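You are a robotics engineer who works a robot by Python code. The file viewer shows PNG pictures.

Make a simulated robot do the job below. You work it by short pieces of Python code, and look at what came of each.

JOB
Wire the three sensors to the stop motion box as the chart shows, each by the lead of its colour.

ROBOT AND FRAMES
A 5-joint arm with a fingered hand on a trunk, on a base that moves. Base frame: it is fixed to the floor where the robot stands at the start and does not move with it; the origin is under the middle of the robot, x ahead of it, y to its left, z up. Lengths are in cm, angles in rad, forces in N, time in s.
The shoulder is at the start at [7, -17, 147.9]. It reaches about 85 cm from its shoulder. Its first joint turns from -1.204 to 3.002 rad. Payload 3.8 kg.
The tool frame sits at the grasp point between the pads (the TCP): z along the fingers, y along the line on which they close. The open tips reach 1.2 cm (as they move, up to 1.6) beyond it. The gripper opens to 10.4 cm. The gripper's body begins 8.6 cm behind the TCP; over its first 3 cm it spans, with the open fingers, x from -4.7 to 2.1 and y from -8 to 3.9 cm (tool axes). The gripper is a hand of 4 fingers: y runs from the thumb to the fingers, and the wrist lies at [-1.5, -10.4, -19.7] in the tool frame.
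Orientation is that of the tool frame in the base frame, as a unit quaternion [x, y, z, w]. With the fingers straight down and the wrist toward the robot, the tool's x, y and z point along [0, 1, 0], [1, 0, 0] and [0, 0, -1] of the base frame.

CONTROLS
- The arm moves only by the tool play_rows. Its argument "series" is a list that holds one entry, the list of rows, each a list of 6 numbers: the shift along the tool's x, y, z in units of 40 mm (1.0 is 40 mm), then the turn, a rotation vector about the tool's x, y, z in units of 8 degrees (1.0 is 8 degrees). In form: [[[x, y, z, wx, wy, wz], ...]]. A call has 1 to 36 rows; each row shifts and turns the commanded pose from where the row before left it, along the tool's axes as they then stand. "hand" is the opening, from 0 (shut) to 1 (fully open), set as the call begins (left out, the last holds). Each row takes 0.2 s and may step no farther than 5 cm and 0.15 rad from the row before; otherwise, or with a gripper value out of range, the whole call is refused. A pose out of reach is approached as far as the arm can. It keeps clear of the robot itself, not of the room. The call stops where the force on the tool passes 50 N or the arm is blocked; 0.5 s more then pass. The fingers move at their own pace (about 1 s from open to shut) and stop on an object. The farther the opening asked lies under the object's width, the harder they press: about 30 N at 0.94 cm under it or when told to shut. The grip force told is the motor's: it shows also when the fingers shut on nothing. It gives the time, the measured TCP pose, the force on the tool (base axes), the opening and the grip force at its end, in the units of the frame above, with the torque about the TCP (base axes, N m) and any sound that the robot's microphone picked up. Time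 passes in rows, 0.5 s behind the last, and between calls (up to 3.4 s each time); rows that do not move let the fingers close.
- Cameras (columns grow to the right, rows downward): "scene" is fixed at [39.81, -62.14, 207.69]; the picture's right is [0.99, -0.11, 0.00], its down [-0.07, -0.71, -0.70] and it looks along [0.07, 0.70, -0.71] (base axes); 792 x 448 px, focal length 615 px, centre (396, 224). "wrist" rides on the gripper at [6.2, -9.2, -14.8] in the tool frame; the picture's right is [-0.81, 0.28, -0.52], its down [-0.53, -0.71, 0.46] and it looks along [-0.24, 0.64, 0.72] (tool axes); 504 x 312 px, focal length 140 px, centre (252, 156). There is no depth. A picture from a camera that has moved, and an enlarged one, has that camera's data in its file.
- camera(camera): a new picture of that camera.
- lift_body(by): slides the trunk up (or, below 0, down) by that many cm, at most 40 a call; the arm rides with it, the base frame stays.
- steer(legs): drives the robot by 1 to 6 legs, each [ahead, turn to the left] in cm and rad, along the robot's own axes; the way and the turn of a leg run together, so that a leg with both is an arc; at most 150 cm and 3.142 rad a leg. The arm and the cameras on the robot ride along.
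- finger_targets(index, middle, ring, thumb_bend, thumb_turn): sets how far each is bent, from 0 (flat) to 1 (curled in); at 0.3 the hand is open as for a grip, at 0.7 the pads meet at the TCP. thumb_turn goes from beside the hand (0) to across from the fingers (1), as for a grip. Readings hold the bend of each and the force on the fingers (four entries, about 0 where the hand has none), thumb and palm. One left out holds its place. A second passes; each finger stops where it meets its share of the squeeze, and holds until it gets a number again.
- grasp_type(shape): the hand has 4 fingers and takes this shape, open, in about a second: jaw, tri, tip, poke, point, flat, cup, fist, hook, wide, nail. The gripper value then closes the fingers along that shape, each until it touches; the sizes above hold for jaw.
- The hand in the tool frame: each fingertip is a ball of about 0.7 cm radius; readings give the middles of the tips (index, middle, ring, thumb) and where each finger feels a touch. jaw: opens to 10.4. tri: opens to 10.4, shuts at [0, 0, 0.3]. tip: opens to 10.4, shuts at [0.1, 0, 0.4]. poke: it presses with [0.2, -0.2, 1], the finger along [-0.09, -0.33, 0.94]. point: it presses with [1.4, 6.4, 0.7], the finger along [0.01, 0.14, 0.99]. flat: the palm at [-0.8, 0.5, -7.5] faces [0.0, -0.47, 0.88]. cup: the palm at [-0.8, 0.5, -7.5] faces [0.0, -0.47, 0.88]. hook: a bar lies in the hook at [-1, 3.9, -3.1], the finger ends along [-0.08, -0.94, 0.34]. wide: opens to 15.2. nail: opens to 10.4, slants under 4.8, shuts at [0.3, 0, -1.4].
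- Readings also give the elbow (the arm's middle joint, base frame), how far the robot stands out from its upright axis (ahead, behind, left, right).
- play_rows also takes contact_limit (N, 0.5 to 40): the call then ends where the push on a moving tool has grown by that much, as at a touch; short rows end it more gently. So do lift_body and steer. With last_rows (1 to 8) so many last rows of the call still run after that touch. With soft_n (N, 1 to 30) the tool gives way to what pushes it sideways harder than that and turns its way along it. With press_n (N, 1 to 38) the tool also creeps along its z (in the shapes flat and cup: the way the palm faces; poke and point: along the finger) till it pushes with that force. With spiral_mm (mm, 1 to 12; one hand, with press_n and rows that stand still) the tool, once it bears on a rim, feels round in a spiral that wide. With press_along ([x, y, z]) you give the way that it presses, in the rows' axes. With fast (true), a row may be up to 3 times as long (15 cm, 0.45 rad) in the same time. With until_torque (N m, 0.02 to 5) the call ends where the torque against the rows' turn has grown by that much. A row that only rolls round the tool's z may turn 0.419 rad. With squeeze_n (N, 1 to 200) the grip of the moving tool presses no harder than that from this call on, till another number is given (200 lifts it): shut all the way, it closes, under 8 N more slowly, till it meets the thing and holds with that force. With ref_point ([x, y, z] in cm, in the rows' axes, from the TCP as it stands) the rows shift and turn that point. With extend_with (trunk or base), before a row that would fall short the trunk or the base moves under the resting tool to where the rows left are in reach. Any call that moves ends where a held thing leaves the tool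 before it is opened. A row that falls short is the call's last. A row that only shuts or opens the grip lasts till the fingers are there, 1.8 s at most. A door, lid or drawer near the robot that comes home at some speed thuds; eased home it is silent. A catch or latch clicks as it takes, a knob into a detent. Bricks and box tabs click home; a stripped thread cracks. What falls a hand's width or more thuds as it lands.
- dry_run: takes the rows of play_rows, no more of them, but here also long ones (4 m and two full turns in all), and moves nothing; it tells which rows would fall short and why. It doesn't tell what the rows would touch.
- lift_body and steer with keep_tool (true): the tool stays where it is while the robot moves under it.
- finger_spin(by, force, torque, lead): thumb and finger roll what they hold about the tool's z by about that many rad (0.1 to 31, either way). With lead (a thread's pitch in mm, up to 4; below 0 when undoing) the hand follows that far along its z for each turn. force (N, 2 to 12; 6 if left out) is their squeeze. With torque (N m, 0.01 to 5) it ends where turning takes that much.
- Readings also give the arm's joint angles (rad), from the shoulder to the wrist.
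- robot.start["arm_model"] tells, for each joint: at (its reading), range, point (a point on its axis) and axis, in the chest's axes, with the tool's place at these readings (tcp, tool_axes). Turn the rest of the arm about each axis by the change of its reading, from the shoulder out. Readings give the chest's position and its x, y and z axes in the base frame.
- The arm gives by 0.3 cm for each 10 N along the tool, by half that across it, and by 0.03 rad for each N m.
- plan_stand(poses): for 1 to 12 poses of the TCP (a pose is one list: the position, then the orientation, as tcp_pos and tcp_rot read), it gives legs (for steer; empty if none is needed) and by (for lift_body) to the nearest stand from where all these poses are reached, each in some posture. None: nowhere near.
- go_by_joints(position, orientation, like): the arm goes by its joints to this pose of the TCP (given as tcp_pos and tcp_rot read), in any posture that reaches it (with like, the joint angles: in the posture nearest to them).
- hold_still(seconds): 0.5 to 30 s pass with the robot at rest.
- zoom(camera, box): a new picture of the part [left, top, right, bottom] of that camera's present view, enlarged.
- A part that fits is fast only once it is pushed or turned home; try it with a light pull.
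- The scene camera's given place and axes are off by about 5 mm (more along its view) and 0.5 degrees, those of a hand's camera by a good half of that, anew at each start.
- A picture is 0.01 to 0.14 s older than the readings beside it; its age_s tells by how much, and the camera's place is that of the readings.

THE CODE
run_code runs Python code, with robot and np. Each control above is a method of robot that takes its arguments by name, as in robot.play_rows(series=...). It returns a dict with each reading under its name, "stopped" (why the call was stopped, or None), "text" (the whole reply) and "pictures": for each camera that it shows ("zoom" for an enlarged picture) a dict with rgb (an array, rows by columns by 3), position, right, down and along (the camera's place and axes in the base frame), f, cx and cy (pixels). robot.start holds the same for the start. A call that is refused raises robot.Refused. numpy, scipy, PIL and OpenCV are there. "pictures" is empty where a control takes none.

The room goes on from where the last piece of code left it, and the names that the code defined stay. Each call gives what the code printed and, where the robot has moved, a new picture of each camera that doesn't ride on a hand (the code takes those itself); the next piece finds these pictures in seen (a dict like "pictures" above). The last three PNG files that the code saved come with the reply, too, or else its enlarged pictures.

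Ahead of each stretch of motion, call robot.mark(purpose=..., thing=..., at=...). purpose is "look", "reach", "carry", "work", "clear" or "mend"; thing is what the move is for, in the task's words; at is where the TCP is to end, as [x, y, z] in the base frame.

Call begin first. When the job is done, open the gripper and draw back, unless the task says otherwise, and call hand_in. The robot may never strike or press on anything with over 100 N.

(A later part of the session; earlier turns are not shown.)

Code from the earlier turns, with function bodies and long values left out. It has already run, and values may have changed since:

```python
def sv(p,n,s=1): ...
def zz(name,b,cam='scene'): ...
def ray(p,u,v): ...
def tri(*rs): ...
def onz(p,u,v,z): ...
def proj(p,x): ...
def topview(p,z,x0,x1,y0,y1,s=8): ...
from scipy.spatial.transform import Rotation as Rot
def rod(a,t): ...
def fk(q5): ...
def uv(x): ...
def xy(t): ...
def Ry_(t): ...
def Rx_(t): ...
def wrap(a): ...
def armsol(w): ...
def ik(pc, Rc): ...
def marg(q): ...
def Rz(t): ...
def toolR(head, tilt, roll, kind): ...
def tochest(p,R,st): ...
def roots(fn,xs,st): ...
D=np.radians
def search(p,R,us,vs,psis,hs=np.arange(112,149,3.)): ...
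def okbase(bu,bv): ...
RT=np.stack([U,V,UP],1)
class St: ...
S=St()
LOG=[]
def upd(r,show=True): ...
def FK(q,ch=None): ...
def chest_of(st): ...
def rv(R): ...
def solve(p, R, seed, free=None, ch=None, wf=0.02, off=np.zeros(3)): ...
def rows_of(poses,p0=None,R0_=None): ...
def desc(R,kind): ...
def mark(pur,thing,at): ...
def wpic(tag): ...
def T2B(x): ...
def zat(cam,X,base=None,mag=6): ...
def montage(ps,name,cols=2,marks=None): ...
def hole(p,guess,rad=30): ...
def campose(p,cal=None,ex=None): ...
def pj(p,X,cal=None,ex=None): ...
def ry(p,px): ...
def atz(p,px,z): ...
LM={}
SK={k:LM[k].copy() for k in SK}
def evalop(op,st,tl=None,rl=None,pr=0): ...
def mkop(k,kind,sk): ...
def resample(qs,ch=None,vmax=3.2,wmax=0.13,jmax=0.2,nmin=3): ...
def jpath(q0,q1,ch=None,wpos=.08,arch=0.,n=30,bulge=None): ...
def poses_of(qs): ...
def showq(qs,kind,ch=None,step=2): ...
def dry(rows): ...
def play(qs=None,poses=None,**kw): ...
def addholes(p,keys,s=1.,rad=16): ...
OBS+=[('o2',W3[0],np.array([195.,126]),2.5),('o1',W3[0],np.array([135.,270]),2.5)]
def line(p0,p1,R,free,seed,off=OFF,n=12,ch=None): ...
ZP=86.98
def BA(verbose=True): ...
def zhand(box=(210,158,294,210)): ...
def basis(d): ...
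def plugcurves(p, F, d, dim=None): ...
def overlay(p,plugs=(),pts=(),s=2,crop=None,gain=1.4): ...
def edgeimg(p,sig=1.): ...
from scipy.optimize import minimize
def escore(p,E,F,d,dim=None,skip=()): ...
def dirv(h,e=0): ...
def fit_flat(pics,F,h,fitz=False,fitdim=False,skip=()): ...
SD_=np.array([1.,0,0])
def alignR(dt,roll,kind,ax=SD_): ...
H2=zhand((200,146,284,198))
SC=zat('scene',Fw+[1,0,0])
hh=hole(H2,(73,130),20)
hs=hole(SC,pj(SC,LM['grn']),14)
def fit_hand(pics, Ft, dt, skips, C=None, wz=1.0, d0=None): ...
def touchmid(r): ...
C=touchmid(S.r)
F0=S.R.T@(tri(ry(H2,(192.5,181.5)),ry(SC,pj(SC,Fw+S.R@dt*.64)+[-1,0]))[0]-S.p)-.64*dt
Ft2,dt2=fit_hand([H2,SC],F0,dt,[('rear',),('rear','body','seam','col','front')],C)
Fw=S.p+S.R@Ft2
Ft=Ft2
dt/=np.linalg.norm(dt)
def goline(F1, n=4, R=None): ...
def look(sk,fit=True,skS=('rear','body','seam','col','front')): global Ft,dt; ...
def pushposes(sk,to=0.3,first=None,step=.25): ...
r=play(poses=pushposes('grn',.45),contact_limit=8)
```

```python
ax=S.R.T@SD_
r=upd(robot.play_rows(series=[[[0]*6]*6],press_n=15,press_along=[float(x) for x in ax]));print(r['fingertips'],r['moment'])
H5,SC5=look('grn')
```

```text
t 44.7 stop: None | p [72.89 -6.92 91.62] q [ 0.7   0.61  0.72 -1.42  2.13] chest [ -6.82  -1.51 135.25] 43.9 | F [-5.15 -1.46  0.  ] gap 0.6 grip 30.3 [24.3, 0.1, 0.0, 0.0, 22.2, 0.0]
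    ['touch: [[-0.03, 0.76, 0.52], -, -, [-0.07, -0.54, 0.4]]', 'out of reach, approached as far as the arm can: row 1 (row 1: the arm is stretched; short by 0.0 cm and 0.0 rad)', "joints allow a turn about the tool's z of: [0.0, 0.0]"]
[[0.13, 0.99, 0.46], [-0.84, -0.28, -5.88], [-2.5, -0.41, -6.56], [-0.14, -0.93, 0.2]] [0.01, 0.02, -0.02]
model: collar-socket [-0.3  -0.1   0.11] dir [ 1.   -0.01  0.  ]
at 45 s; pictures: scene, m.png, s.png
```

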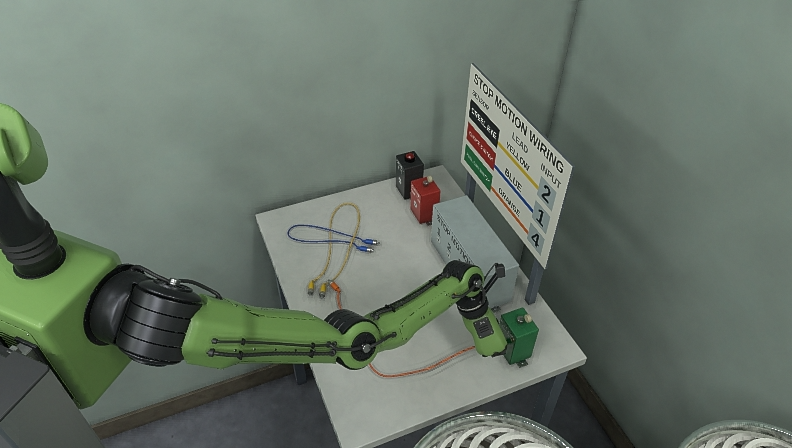

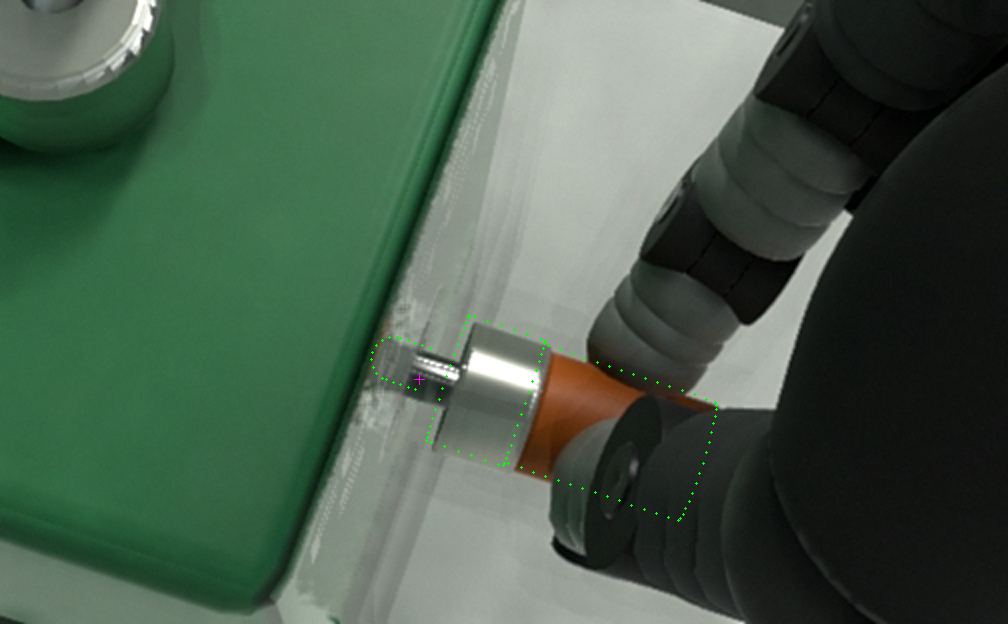

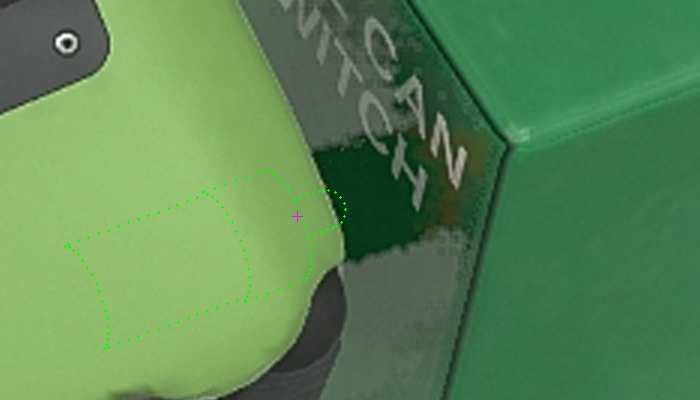

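```python
def axial(dists,lat=np.zeros(3)):
    F0=S.p+S.R@Ft;q=S.q;P=[];t,R,_=FK(S.q)
    for i,s in enumerate(dists):
        q,e=solve(F0+SD_*s+lat*(i+1)/len(dists),S.R,q,free=dt,off=Ft);P.append(FK(q)[:2])
    return P
r=play(poses=axial(np.arange(.2,1.21,.2)),contact_limit=14);print(r['fingertips'],r['moment'])
H5,SC5=look('grn')
```

```text
t 46.4 stop: None | p [74.29 -6.91 92.12] q [ 0.78  0.62  0.59 -1.35  2.1 ] chest [ -6.91  -1.61 135.34] 43.9 | F [-4.82 -3.13  6.5 ] gap 0.56 grip 5.1 [6.1, 0.1, 0.0, 0.0, 5.8, 0.0]
    ['touch: [[-0.11, 0.49, 0.72], -, -, [-0.29, -0.11, 0.68]]', "joints allow a turn about the tool's z of: [0.0, -0.873]"]
   err [0.19 0.03 0.5 ] [-0.2   0.43 -0.09]
[[0.1, 0.74, 0.31], [-0.68, -0.34, -4.87], [-2.48, -0.71, -5.7], [-0.26, -0.42, 0.16]] [-0.05, 0.04, 0.01]
model: collar-socket [ 1.09 -0.08  0.62] dir [ 1.   -0.01  0.01]
at 46 s; pictures: scene, m.png, s.png
```

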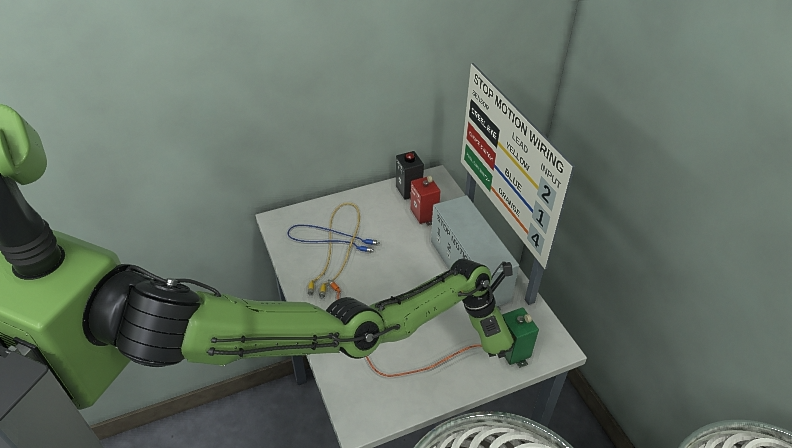

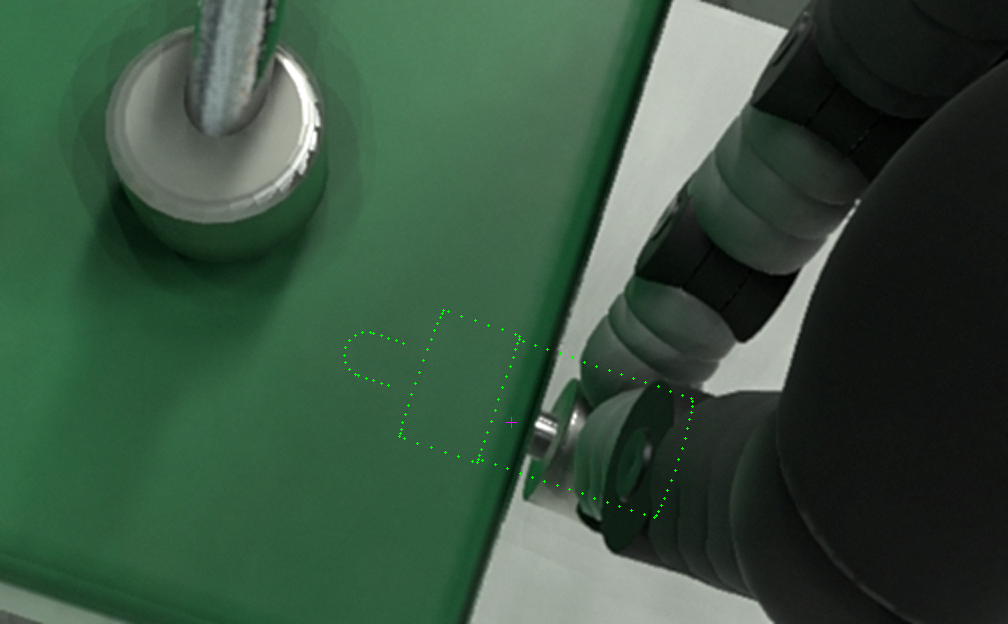

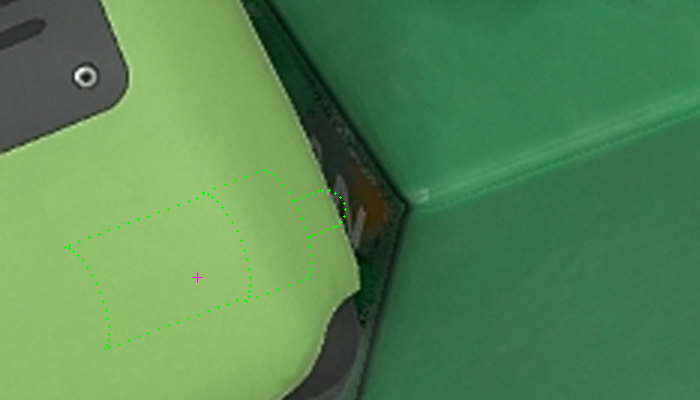

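```python
a=zhand((215,160,299,212));im=np.clip((a['rgb']/255.)**.6*255*1.1,0,255).astype('u1');sv(im,'m.png',2)
b=zhand((180,110,348,214));im=np.clip((b['rgb']/255.)**.6*255*1.1,0,255).astype('u1');sv(im,'w.png',2)
sv(zat('scene',LM['grn']-[4,0,0]),'s.png')
for L in LOG[-5:]: print(L['text'].replace('\n',' | '),'\n')
```

```text
clock: 38.8 | tcp_pos: [68.51, 14.1, 91.52] | tcp_rot: [0.97, 0.107, 0.168, -0.137] | wrist_force: [0.6, 0.0, 0.3] | moment: [0.04, -0.02, -0.01] | finger_gap: 0.74 | grasp_force: 13.8 | shape: tip | bend: [0.67, 1.0, 1.0, 0.66, 1.0] | finger forces: [10.9, 0.1, 0.0, 0.1, 11.3, 0.0] | fingertips: [[0.13, 0.99, 0.46], [-0.84, -0.28, -5.88], [-2.5, -0.41, -6.56], [0.03, -1.22, 0.3]] | touch: [[0.02, 0.65, 0.46], -, -, [0.04, -0.67, 0.42]] | joint angles: [0.499, 0.611, 0.0, 1.047, 0.0, -1.567, 2.229] | elbow: [37.07, -1.11, 112.38] | joints allow a turn about the tool's z of: [0.0, 0.0] | trunk travel left (down, up): [-80.5, 13.5] | robot x, y, heading: [-6.01, -3.53, 1.063] | stands out: [57.6, 27.2, 30.9, 59.7] | chest position: [-5.74, -3.46, 135.12] | chest axes: [[0.4856, 0.8742, -0.0001], [-0.8742, 0.4856, 0.0003], [0.0003, -0.0001, 1.0]] 

clock: 42.4 | tcp_pos: [70.84, 14.43, 91.38] | tcp_rot: [0.973, 0.106, 0.141, -0.146] | wrist_force: [-0.1, -0.7, -0.2] | moment: [-0.02, 0.0, 0.02] | finger_gap: 0.74 | grasp_force: 13.2 | shape: tip | bend: [0.67, 1.0, 1.0, 0.66, 1.0] | finger forces: [10.9, 0.0, 0.0, 0.0, 11.5, 0.1] | fingertips: [[0.13, 0.99, 0.46], [-0.84, -0.28, -5.88], [-2.5, -0.41, -6.56], [0.03, -1.22, 0.3]] | touch: [[-0.01, 0.6, 0.51], -, -, [-0.02, -0.67, 0.46]] | joint angles: [0.646, 0.614, 0.0, 0.806, 0.0, -1.471, 2.138] | elbow: [38.93, 1.4, 114.65] | joints allow a turn about the tool's z of: [0.175, 0.0] | trunk travel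 left (down, up): [-80.5, 13.5] | robot x, y, heading: [-6.01, -3.53, 1.063] | stands out: [59.4, 27.2, 30.9, 62.1] | chest position: [-5.75, -3.47, 135.12] | chest axes: [[0.4856, 0.8742, 0.0], [-0.8742, 0.4856, 0.0003], [0.0002, -0.0001, 1.0]] 

clock: 44.2 | tcp_pos: [71.7, 14.66, 91.61] | tcp_rot: [0.973, 0.099, 0.139, -0.155] | wrist_force: [-3.1, -2.4, 0.4] | moment: [0.02, -0.01, -0.07] | finger_gap: 0.6 | grasp_force: 29.4 | shape: tip | bend: [0.67, 1.0, 1.0, 0.67, 1.0] | finger forces: [24.2, 0.0, 0.0, 0.0, 22.4, 0.0] | fingertips: [[0.13, 0.99, 0.46], [-0.84, -0.28, -5.88], [-2.5, -0.41, -6.56], [-0.14, -0.93, 0.2]] | touch: [[0.0, 0.68, 0.48], -, -, [-0.12, -0.53, 0.4]] | joint angles: [0.703, 0.614, 0.0, 0.716, 0.0, -1.429, 2.124] | elbow: [39.52, 2.69, 115.96] | joints allow a turn about the tool's z of: [0.175, 0.0] | trunk travel left (down, up): [-80.5, 13.5] | robot x, y, heading: [-6.01, -3.52, 1.065] | stands out: [59.7, 27.2, 30.9, 62.7] | chest position: [-5.83, -3.51, 135.12] | chest axes: [[0.4855, 0.8742, 0.0006], [-0.8742, 0.4855, -0.0001], [-0.0004, -0.0005, 1.0]] | stopped in row 6: the force on the tool changed by as much as was asked; the commanded pose now lies on the row's line, as far along as the tool got 

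clock: 44.7 | tcp_pos: [71.73, 14.69, 91.62] | tcp_rot: [0.972, 0.098, 0.143, -0.157] | wrist_force: [-4.5, -2.9, 0.0] | moment: [0.01, 0.02, -0.02] | finger_gap: 0.6 | grasp_force: 30.3 | shape: tip | bend: [0.67, 1.0, 1.0, 0.67, 1.0] | finger forces: [24.3, 0.1, 0.0, 0.0, 22.2, 0.0] | fingertips: [[0.13, 0.99, 0.46], [-0.84, -0.28, -5.88], [-2.5, -0.41, -6.56], [-0.14, -0.93, 0.2]] | touch: [[-0.03, 0.76, 0.52], -, -, [-0.07, -0.54, 0.4]] | joint angles: [0.7, 0.614, 0.0, 0.719, 0.0, -1.424, 2.131] | elbow: [39.44, 2.79, 116.12] | out of reach, approached as far as the arm can: row 1 (row 1: the arm is stretched; short by 0.0 cm and 0.0 rad) | joints allow a turn about the tool's z of: [0.0, 0.0] | trunk travel left (down, up): [-80.5, 13.5] | robot x, y, heading: [-6.01, -3.52, 1.063] | stands out: [59.7, 27.2, 30.9, 62.7] | chest position: [-6.08, -3.44, 135.25] | chest axes: [[0.4856, 0.8742, 0.0011], [-0.8742, 0.4856, -0.0004], [-0.0008, -0.0008, 1.0]] 

clock: 46.4 | tcp_pos: [73.06, 15.11, 92.12] | tcp_rot: [0.97, 0.095, 0.144, -0.171] | wrist_force: [-3.7, -4.4, 6.5] | moment: [-0.05, 0.04, 0.01] | finger_gap: 0.56 | grasp_force: 5.1 | shape: tip | bend: [0.7, 0.94, 0.96, 0.68, 1.0] | finger forces: [6.1, 0.1, 0.0, 0.0, 5.8, 0.0] | fingertips: [[0.1, 0.74, 0.31], [-0.68, -0.34, -4.87], [-2.48, -0.71, -5.7], [-0.26, -0.42, 0.16]] | touch: [[-0.11, 0.49, 0.72], -, -, [-0.29, -0.11, 0.68]] | joint angles: [0.778, 0.621, 0.0, 0.595, 0.0, -1.349, 2.105] | elbow: [40.17, 3.42, 117.69] | joints allow a turn about the tool's z of: [0.0, -0.873] | trunk travel left (down, up): [-80.5, 13.5] | robot x, y, heading: [-6.01, -3.52, 1.063] | stands out: [60.0, 27.2, 30.9, 63.8] | chest position: [-6.14, -3.56, 135.34] | chest axes: [[0.4856, 0.8742, 0.0017], [-0.8742, 0.4856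, -0.0008], [-0.0015, -0.0011, 1.0]]
at 46 s; pictures: m.png, w.png, s.png
```

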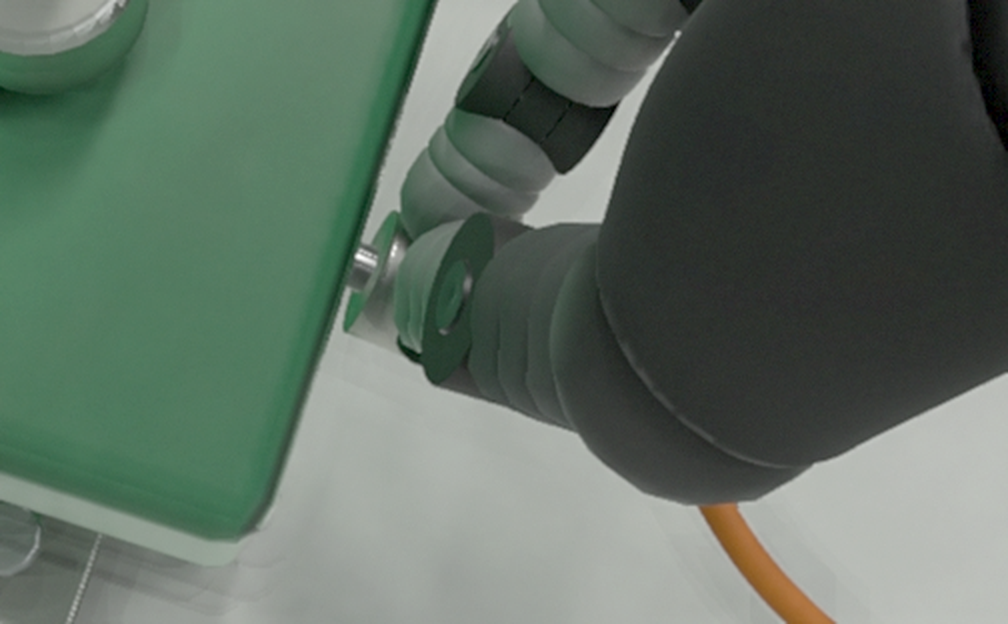

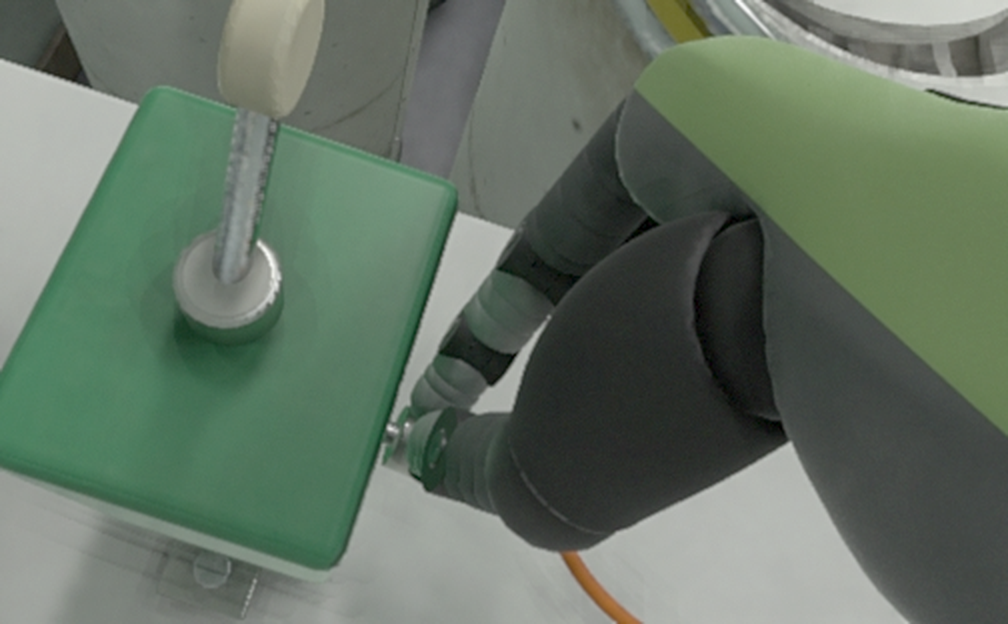

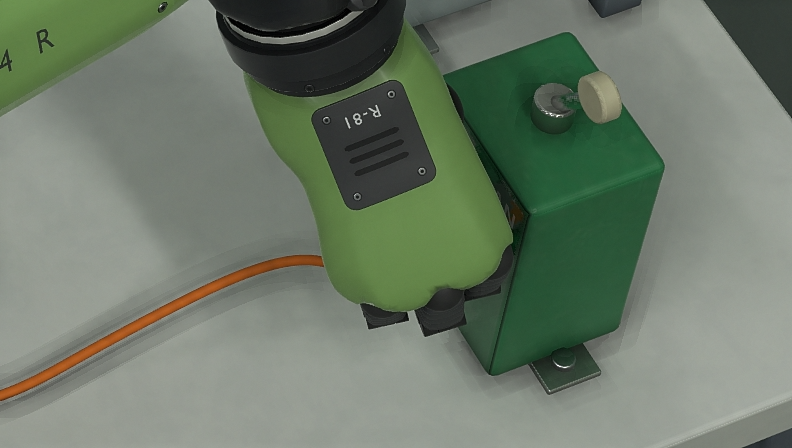

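```python
mark('mend','orange plug, grip anew',LM['grn']-[2.9,0,0])
P=[(S.p.copy(),S.R.copy())]+axial([-.6,-1.3,-1.9],lat=np.array([0,0,-.3]))
r=play(poses=P,hand=0.27);print(r['fingertips'],r['moment'])
H6=zhand((200,146,284,198));SC6=zat('scene',LM['grn']-[2,0,0])
montage([overlay(H6,[(LM['grn']-[.45,0,0],SD_)],[LM['grn']])],'m.png',1);montage([overlay(SC6,[(LM['grn']-[.45,0,0],SD_)],[LM['grn']],s=3,crop=(LM['grn']-[2,0,0],800,500))],'s.png',1)
```

```text
t 49.8 stop: None | p [72.42 -6.8  91.35] q [ 0.67  0.61  0.77 -1.45  2.15] chest [ -6.69  -1.6  135.12] 43.9 | F [-0.15  0.88 -0.2 ] gap 2.69 grip 0.0 [0.0, 0.0, 0.1, 0.0, 0.1, 0.0]
    ["joints allow a turn about the tool's z of: [0.175, -0.175]"]
   err [ 0.03  0.1  -0.47] [-0.06 -0.39  0.08]
[[0.04, 2.1, 0.39], [-0.76, -0.42, -4.7], [-2.53, -0.71, -5.5], [-0.01, -2.23, 0.26]] [0.01, -0.02, 0.03]
at 50 s; pictures: scene, m.png, s.png
```

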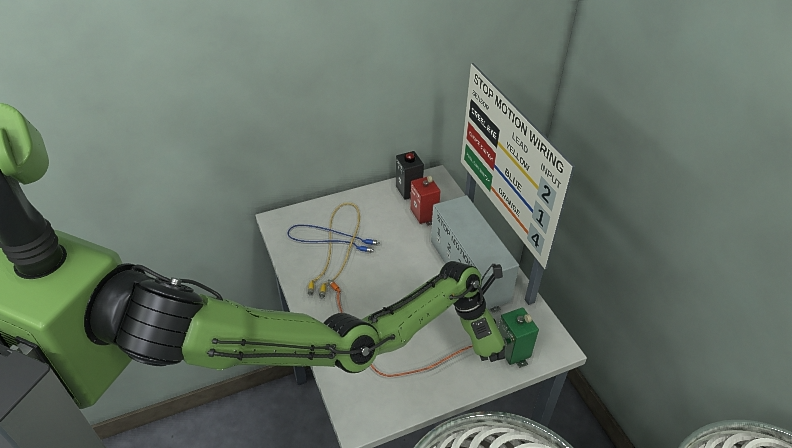

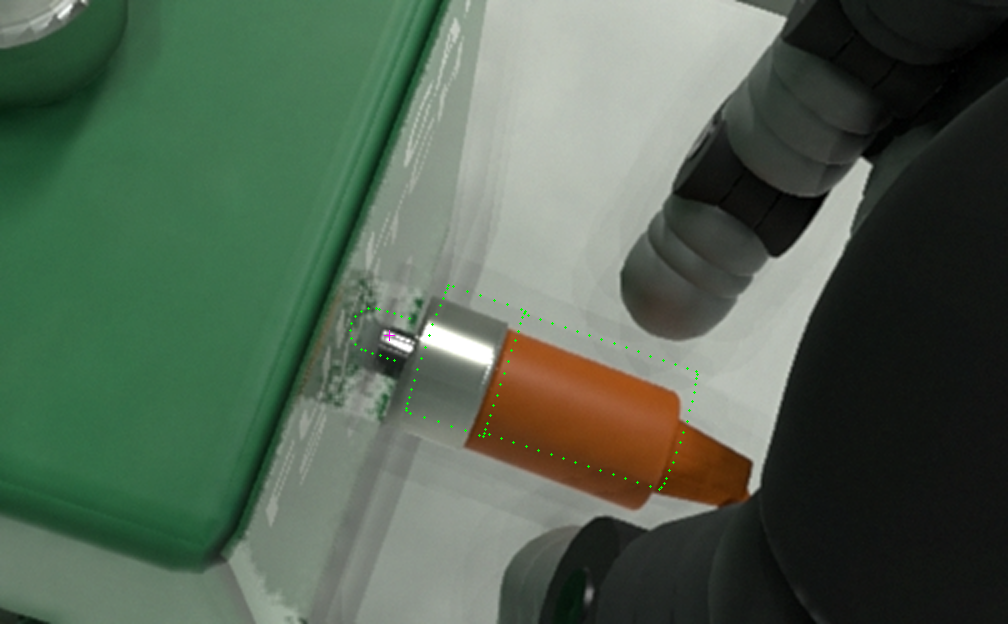

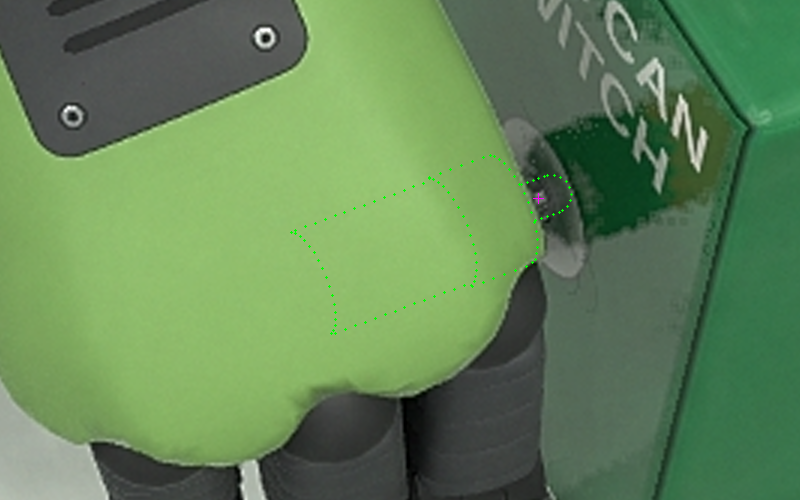

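```python
OFFB=np.array([0.05,-0.05,0.38])
tgt=LM['grn']+[-0.33-2.88-0.55,0.06,-0.22]
print(S.p+S.R@OFFB,tgt)
def moveoff(tgt,off,n=2):
    p0=S.p+S.R@off;q=S.q;P=[]
    for s in np.linspace(0,1,n+1)[1:]:
        q,e=solve(p0+(tgt-p0)*s,S.R,q,free=dt,off=off);P.append(FK(q)[:2])
    return P
r=play(poses=moveoff(tgt,OFFB,2))
r=upd(robot.play_rows(series=[[[0]*6]],hand=0.0,squeeze_n=30));print(r['fingertips'],S.p+S.R@touchmid(r)-LM['grn'])
H7=zhand((200,146,284,198));montage([overlay(H7,[(LM['grn']-[.33,0,0],SD_)],[LM['grn']],gain=1.8)],'m.png',1)
```

```text
[72.59 -6.67 91.03] [71.55 -6.68 90.91]
t 50.7 stop: None | p [71.54 -6.83 91.02] q [ 0.62  0.61  0.84 -1.49  2.17] chest [ -6.7   -1.61 135.12] 43.9 | F [-0.15  0.88 -0.3 ] gap 2.69 grip 0.1 [0.1, 0.1, 0.0, 0.0, 0.0, 0.0]
    ["joints allow a turn about the tool's z of: [0.0, 0.0]"]
   err [ 0.16 -0.03 -0.21] [ 0.13  0.06 -0.04]
t 52.4 stop: None | p [71.38 -7.03 91.27] q [ 0.62  0.61  0.84 -1.49  2.16] chest [ -6.64  -1.66 135.21] 43.9 | F [-1.09 -0.82  0.8 ] gap 0.32 grip 26.1 [16.8, 0.0, 0.0, 0.0, 13.3, 0.0]
    ['mean force: [-1.74, -1.1, 0.16]', 'touch: [[0.29, 0.31, 0.55], -, -, [0.16, -0.39, 0.41]]', "joints allow a turn about the tool's z of: [0.0, 0.0]"]
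[[0.31, 0.68, 0.42], [-0.79, -0.37, -5.18], [-2.58, -0.79, -6.09], [-0.02, -0.87, 0.3]] [-3.55 -0.17 -0.22]
at 53 s; pictures: scene, m.png
```

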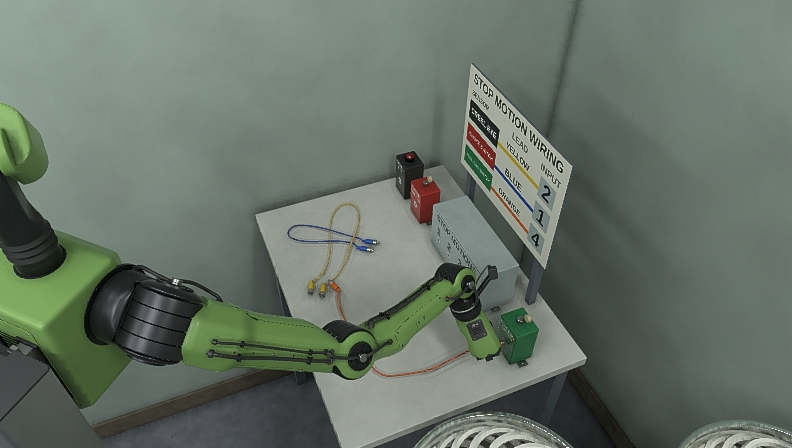

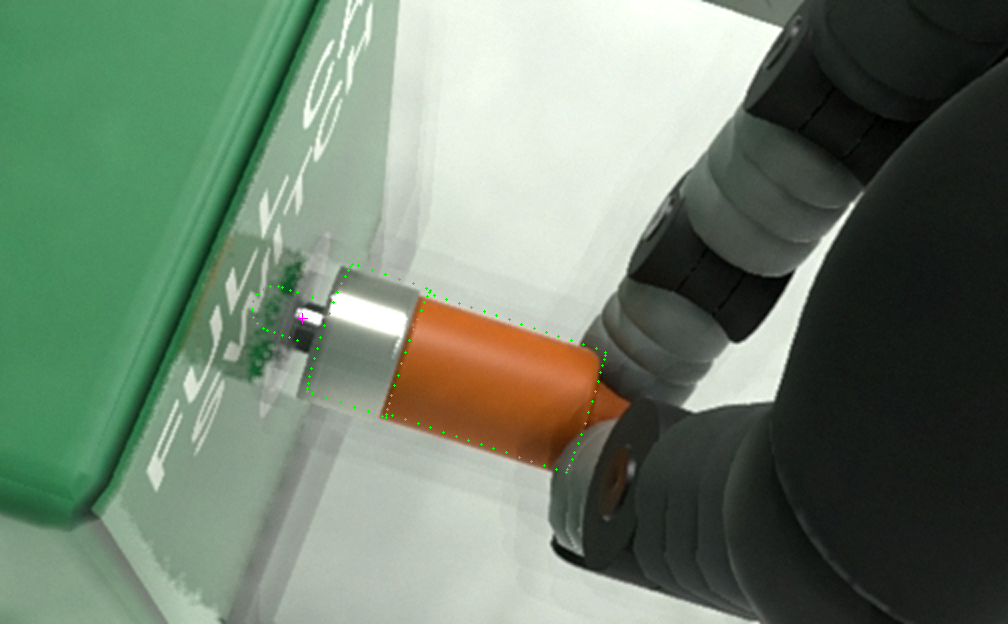

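```python
mark('work','orange lead into the full can switch',LM['grn']-[3.5,0,0])
r=play(poses=axial([.2,.4,.6,.8],lat=np.array([0,.08,0]))+axial([.8,.8],lat=np.array([0,.08,0]))[1:]*2,contact_limit=14);print(r['fingertips'])
H7=zhand((200,146,284,198));montage([overlay(H7,[(LM['grn']-[.33,0,0],SD_)],[LM['grn']],gain=1.6)],'m.png',1)
```

```text
t 54.1 stop: None | p [71.7  -7.04 91.15] q [ 0.66  0.61  0.78 -1.46  2.15] chest [ -6.8   -1.78 135.2 ] 43.9 | F [-12.34  -3.76  -0.7 ] gap 0.12 grip 30.1 [29.6, 0.1, 0.0, 0.0, 20.9, 0.1]
    ['mean force: [-11.11, -6.35, -0.46]', 'touch: [[0.02, 0.5, 0.34], -, -, [-0.22, -0.12, 0.31]]', "joints allow a turn about the tool's z of: [0.349, 0.0]"]
   err [-0.48 -0.09 -0.12] [-0.18 -0.05  0.29]
[[0.05, 0.9, 0.39], [-0.85, -0.19, -5.81], [-2.58, -0.44, -6.63], [-0.37, -0.68, 0.17]]
at 54 s; pictures: scene, m.png
```

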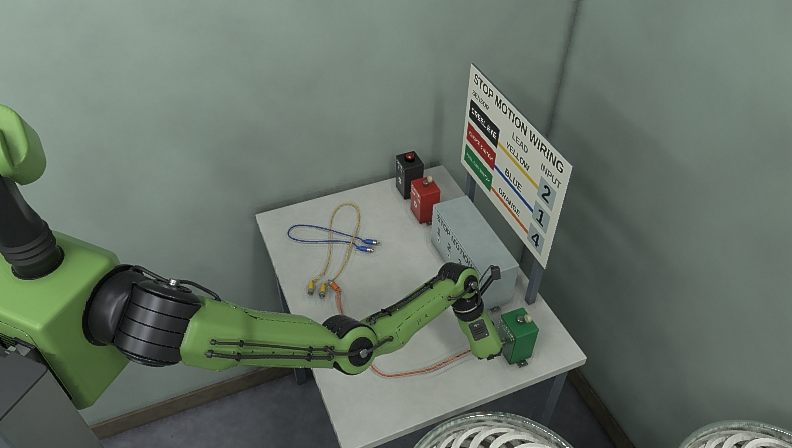

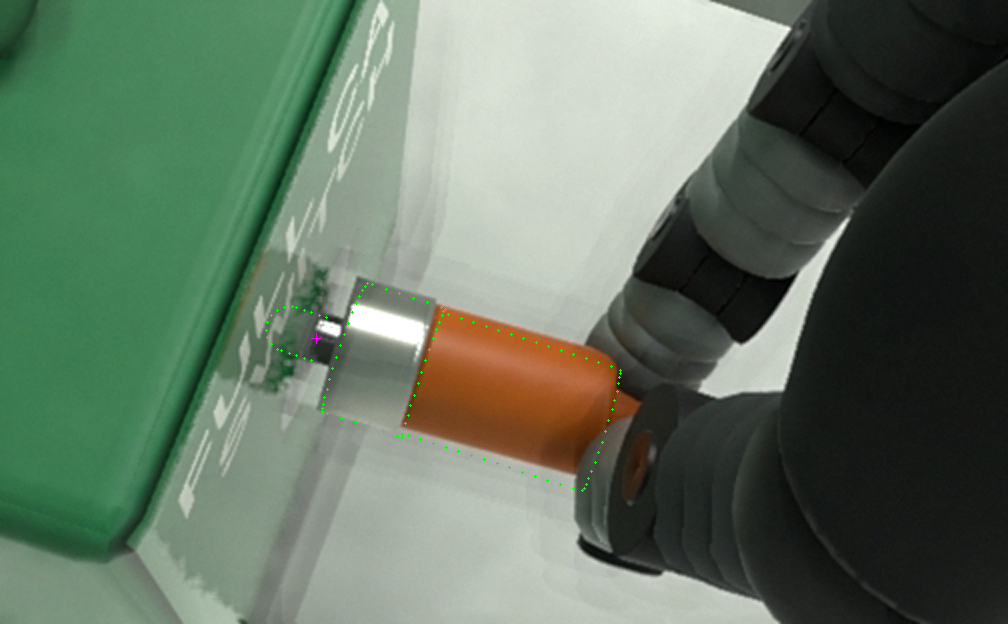

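```python
def nudge(dv,n=1,still=2,**kw):
    P=axial([dv[0]*(i+1)/n for i in range(n)],lat=np.array([0,dv[1],dv[2]]))
    t,R,_=FK(S.q);F0=S.p+S.R@Ft
    r=play(poses=P+[P[-1]]*still,**kw)
    if 'mean force' in r: print('   MEAN F',RT.T@np.array(r['mean force']))
    print('   moment',RT.T@np.array(r['moment']),r['fingertips'][0],r['fingertips'][3]);return r
r=nudge([0,-.25,0],still=3)
H7=zhand((200,146,284,198));montage([overlay(H7,[(LM['grn']-[.33,0,0],SD_)],[LM['grn']],gain=1.6)],'m.png',1)
```

```text
t 55.0 stop: None | p [71.88 -7.02 91.25] q [ 0.66  0.61  0.78 -1.46  2.15] chest [ -6.8   -1.74 135.2 ] 44.0 | F [-11.22  -1.48   0.4 ] gap 0.09 grip 29.7 [28.5, 0.1, 0.0, 0.1, 21.6, 0.0]
    ['mean force: [-10.77, -5.4, 0.07]', 'touch: [[0.1, 0.52, 0.33], -, -, [-0.19, -0.14, 0.18]]', "joints allow a turn about the tool's z of: [0.175, 0.0]"]
   err [0.17 0.27 0.1 ] [ 0.13 -0.15  0.1 ]
   MEAN F [-11.88  -2.02   0.07]
   moment [-0.    0.05 -0.12] [0.05, 0.9, 0.39] [-0.37, -0.68, 0.17]
at 55 s; pictures: scene, m.png
```

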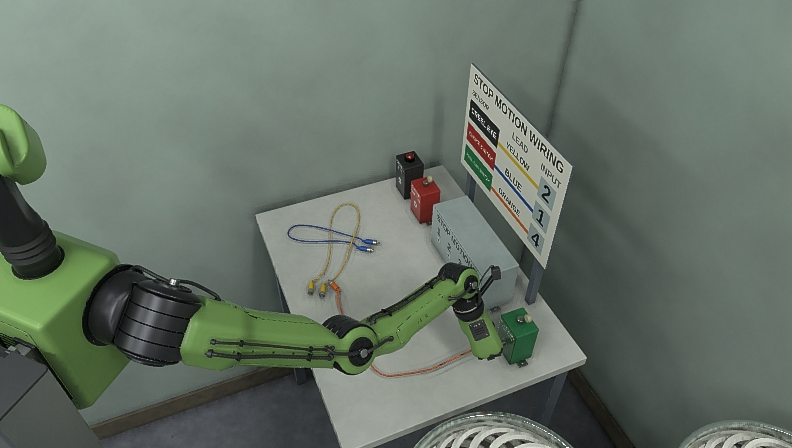

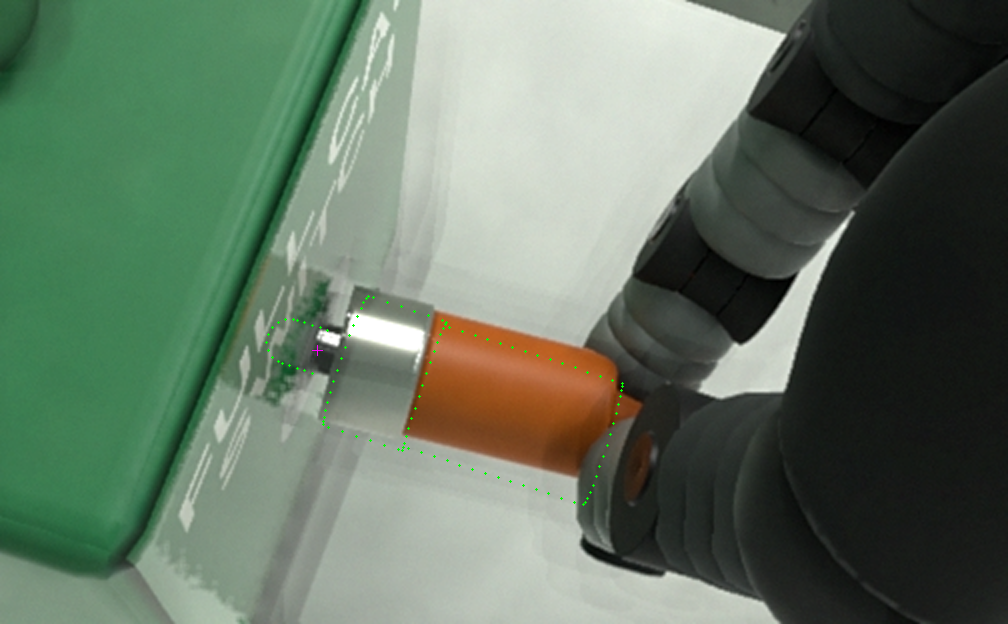

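```python
r=nudge([0.1,.42,0],n=2,still=3)
H7=zhand((200,146,284,198));montage([overlay(H7,[(LM['grn']-[.3,0,0],SD_)],[LM['grn']],gain=1.6)],'m.png',1)
```

```text
t 56.2 stop: None | p [71.94 -6.8  91.24] q [ 0.66  0.61  0.77 -1.46  2.15] chest [ -6.78  -1.78 135.2 ] 43.9 | F [-10.7   -4.57  -0.1 ] gap 0.08 grip 29.9 [31.0, 0.0, 0.0, 0.1, 21.3, 0.0]
    ['mean force: [-10.22, -6.8, -0.09]', 'touch: [[0.1, 0.53, 0.54], -, -, [-0.19, -0.22, 0.28]]', "joints allow a turn about the tool's z of: [0.175, 0.0]", 'heard: snap']
   err [-0.03 -0.2  -0.01] [-0.27  0.06 -0.16]
   MEAN F [-11.76  -3.51  -0.09]
   moment [-0.01  0.09 -0.15] [0.05, 0.9, 0.39] [-0.24, -0.59, 0.19]
at 56 s; pictures: scene, m.png
```

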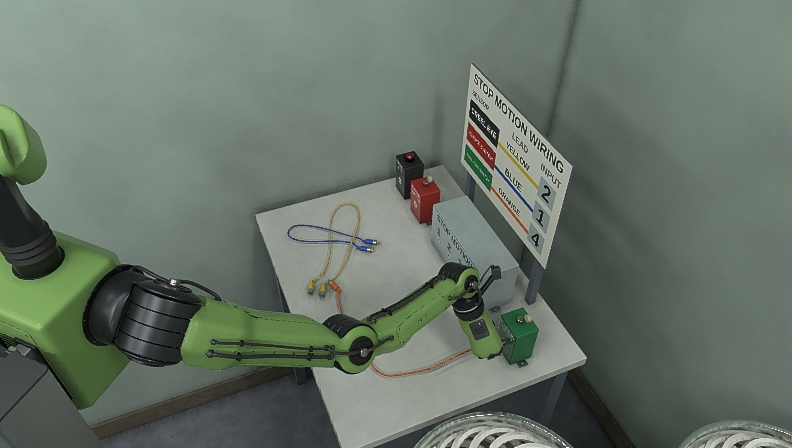

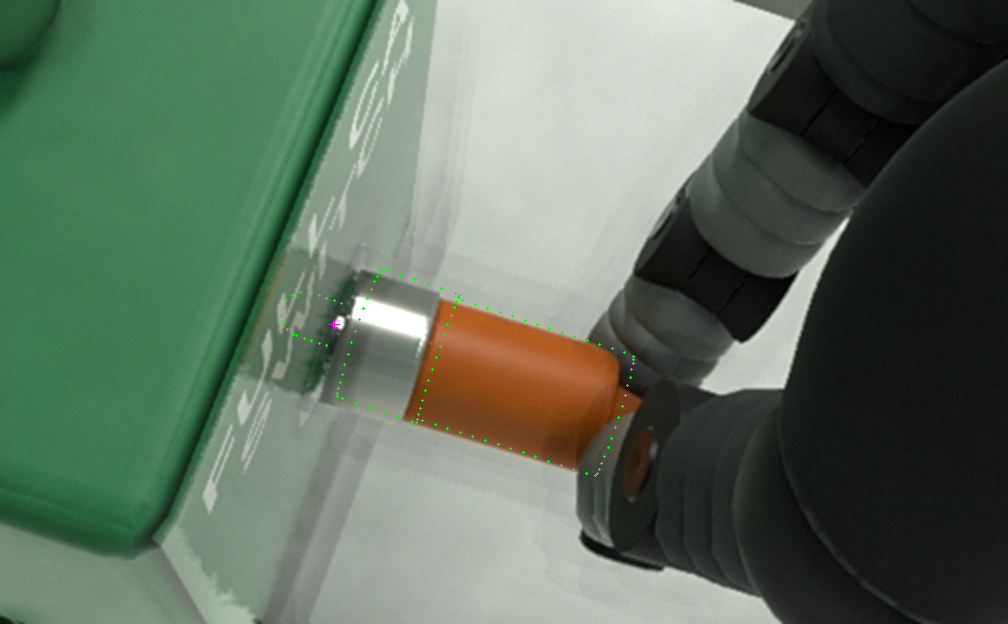

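```python
r=nudge([0.3,0,0],n=1,still=2)
H7=zhand((200,146,284,198));montage([overlay(H7,[(LM['grn']-[.1,0,0],SD_)],[LM['grn']],gain=1.6)],'m.png',1)
```

```text
t 56.9 stop: None | p [72.   -6.78 91.2 ] q [ 0.68  0.61  0.73 -1.44  2.14] chest [ -6.97  -1.75 135.16] 43.9 | F [-16.39  -3.67   1.7 ] gap 0.08 grip 29.7 [32.3, 0.1, 0.0, 0.0, 22.2, 0.0]
    ['mean force: [-14.12, -7.99, 0.94]', 'touch: [[0.12, 0.57, 0.55], -, -, [-0.31, -0.21, 0.31]]', "joints allow a turn about the tool's z of: [0.175, -0.175]"]
   err [-0.24  0.03 -0.04] [-0.18 -0.41 -0.05]
   MEAN F [-15.84  -3.51   0.94]
   moment [-0.05  0.06 -0.18] [0.1, 0.94, 0.38] [-0.24, -0.59, 0.19]
at 57 s; pictures: scene, m.png
```

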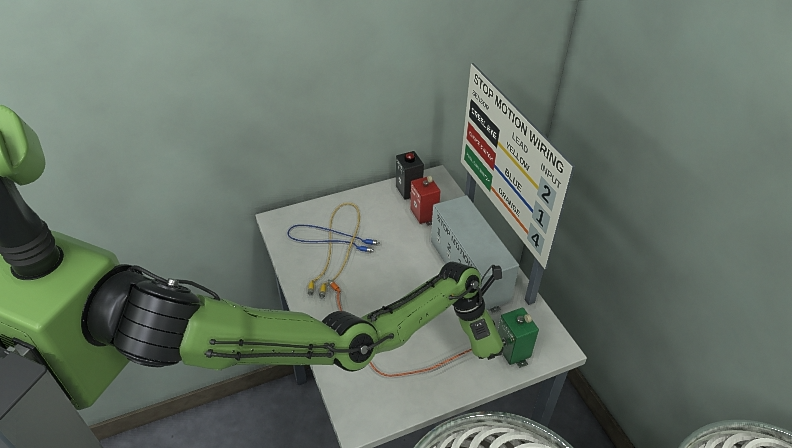

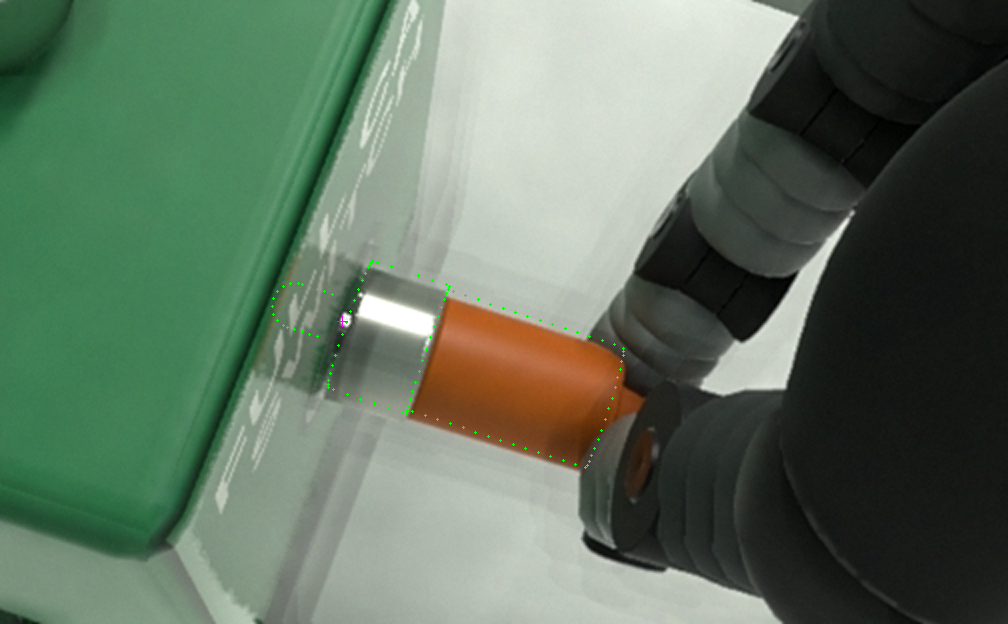

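```python
r=nudge([-1.35,-.1,0],n=3,still=3)
H7=zhand((200,146,284,198));montage([overlay(H7,[(LM['grn']-[.1,0,0],SD_)],[LM['grn']],gain=1.6)],'m.png',1)
p=zat('scene',[45,28,87]);sv(p,'s.png');SO=p
```

```text
t 58.2 stop: None | p [71.59 -6.83 91.27] q [ 0.63  0.61  0.83 -1.48  2.16] chest [ -6.51  -1.61 135.26] 44.0 | F [ 4.41 -1.66  1.  ] gap 0.11 grip 29.7 [26.3, 0.0, 0.0, 0.1, 20.9, 0.0]
    ['mean force: [3.47, -0.53, 0.25]', 'touch: [[0.18, 0.5, 0.5], -, -, [0.03, -0.19, 0.35]]', "joints allow a turn about the tool's z of: [0.0, 0.0]"]
   err [0.94 0.04 0.07] [0.65 0.64 0.17]
   MEAN F [ 3.16 -1.52  0.25]
   moment [ 0.   -0.02 -0.07] [0.23, 0.82, 0.44] [-0.09, -0.66, 0.17]
at 58 s; pictures: scene, m.png, s.png
```

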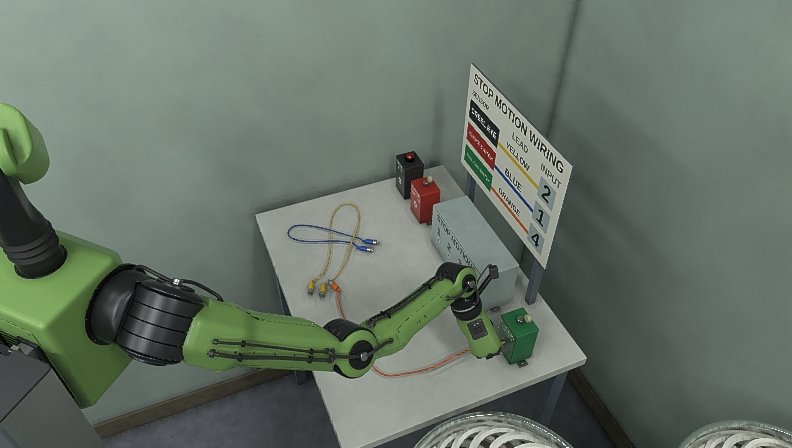

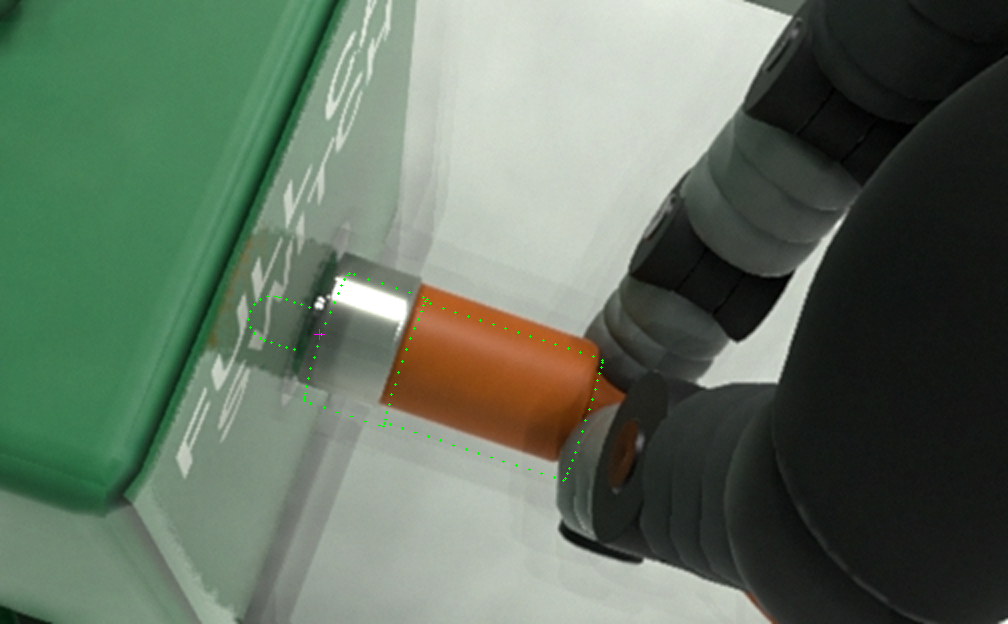

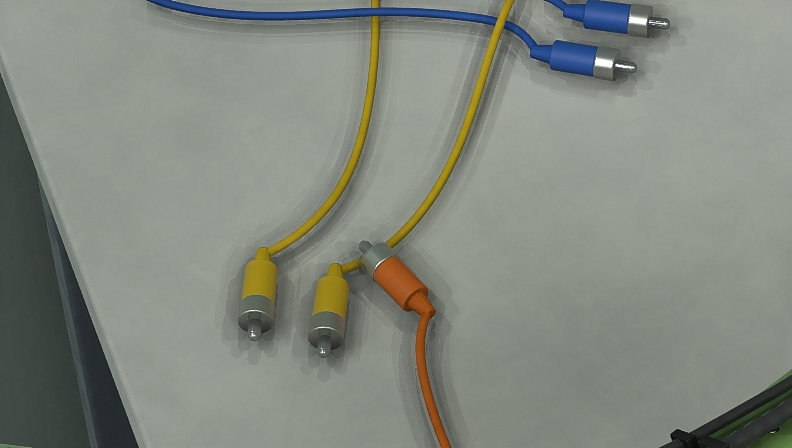

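```python
def guess_plug(p,rear,tip,z=None):
    z=ZP if z is None else z;a=atz(p,rear,z);b=atz(p,tip,z);h=np.arctan2(*(b-a)[[1,0]]);return b-.64*dirv(h),h,np.linalg.norm(b-a)
F,h,L=guess_plug(SO,(416,300),(366,247));print(F,np.degrees(h),L)
Fo,ho,_=fit_flat([SO],F,h,skip=('rear',));print(Fo,np.degrees(ho))
Fy2,hy2,_=fit_flat([SO],*guess_plug(SO,(331,280),(325,350))[:2]);Fy1,hy1,_=fit_flat([SO],*guess_plug(SO,(260,265),(254,333))[:2])
Fb1,hb1,_=fit_flat([SO],*guess_plug(SO,(586,14),(664,23))[:2]);Fb2,hb2,_=fit_flat([SO],*guess_plug(SO,(554,55),(631,68))[:2])
for n,F,h in (('y1',Fy1,hy1),('y2',Fy2,hy2),('b1',Fb1,hb1),('b2',Fb2,hb2)): print(n,F,np.degrees(h))
montage([overlay(SO,[(Fo,dirv(ho)),(Fy2,dirv(hy2)),(Fy1,dirv(hy1))],s=3,crop=(Fo,900,600))],'s.png',1)
SK={k:LM[k].copy() for k in SK}
BACK=3.35
def evalop(op,st,tl=None,rl=None,pr=0):
    kind,p_,h_,sk=op
    if tl is None: tl=[0,7,14,21,28,35,42] if kind=='A' else [15,22,29,36,43,50]
    if rl is None: rl=np.arange(-20,71,10) if kind=='A' else np.arange(-70,31,10)
    out=[]
    for a,b,s in roots(lambda x:(np.array([*p_,ZP+.35]),toolR(D(h_),x,D(pr),kind)),D(np.array(tl)),st):
        for ro,b2,s2 in roots(lambda x:(SK[sk]+[-BACK,0,.3],toolR(0,a,x,kind)),D(np.array(rl)),st):
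            out.append((round(min(marg(s[0]),marg(s2[0])),2),round(np.degrees(a)),round(np.degrees(ro)),b,b2,s[0].round(2),s2[0].round(2)))
    return out
op=('A',(Fo-BACK*dirv(ho))[:2],np.degrees(ho),'4')
for ps in (38,44,50,56,62):
  for hh in (135,): print(ps,hh,evalop(op,(S.cp[0],S.cp[1],D(ps),hh),pr=-2))
```

```text
[45.35 28.78 86.98] 105.82864928942162 3.745634365423639
[45.37 28.71 86.98] 106.1596337023643
y1 [39.58 27.24 86.98] -111.78489524562283
y2 [42.02 25.25 86.98] -113.91409443447232
b1 [61.36 37.23 86.98] -29.997023086888383
b2 [58.98 35.29 86.98] -33.468751657134106
38 135 [(0.35, 22, 35, 0, 0, array([ 0.19, -0.05,  1.57, -0.99,  0.49]), array([ 0.91,  0.31,  0.53, -1.22,  2.24]))]
44 135 []
50 135 [(0.56, 18, 24, 0, 0, array([ 0.09,  0.18,  1.7 , -1.07,  0.74]), array([ 0.83,  0.51,  0.6 , -1.39,  2.23]))]
56 135 []
62 135 []
at 58 s; pictures: s.png
```

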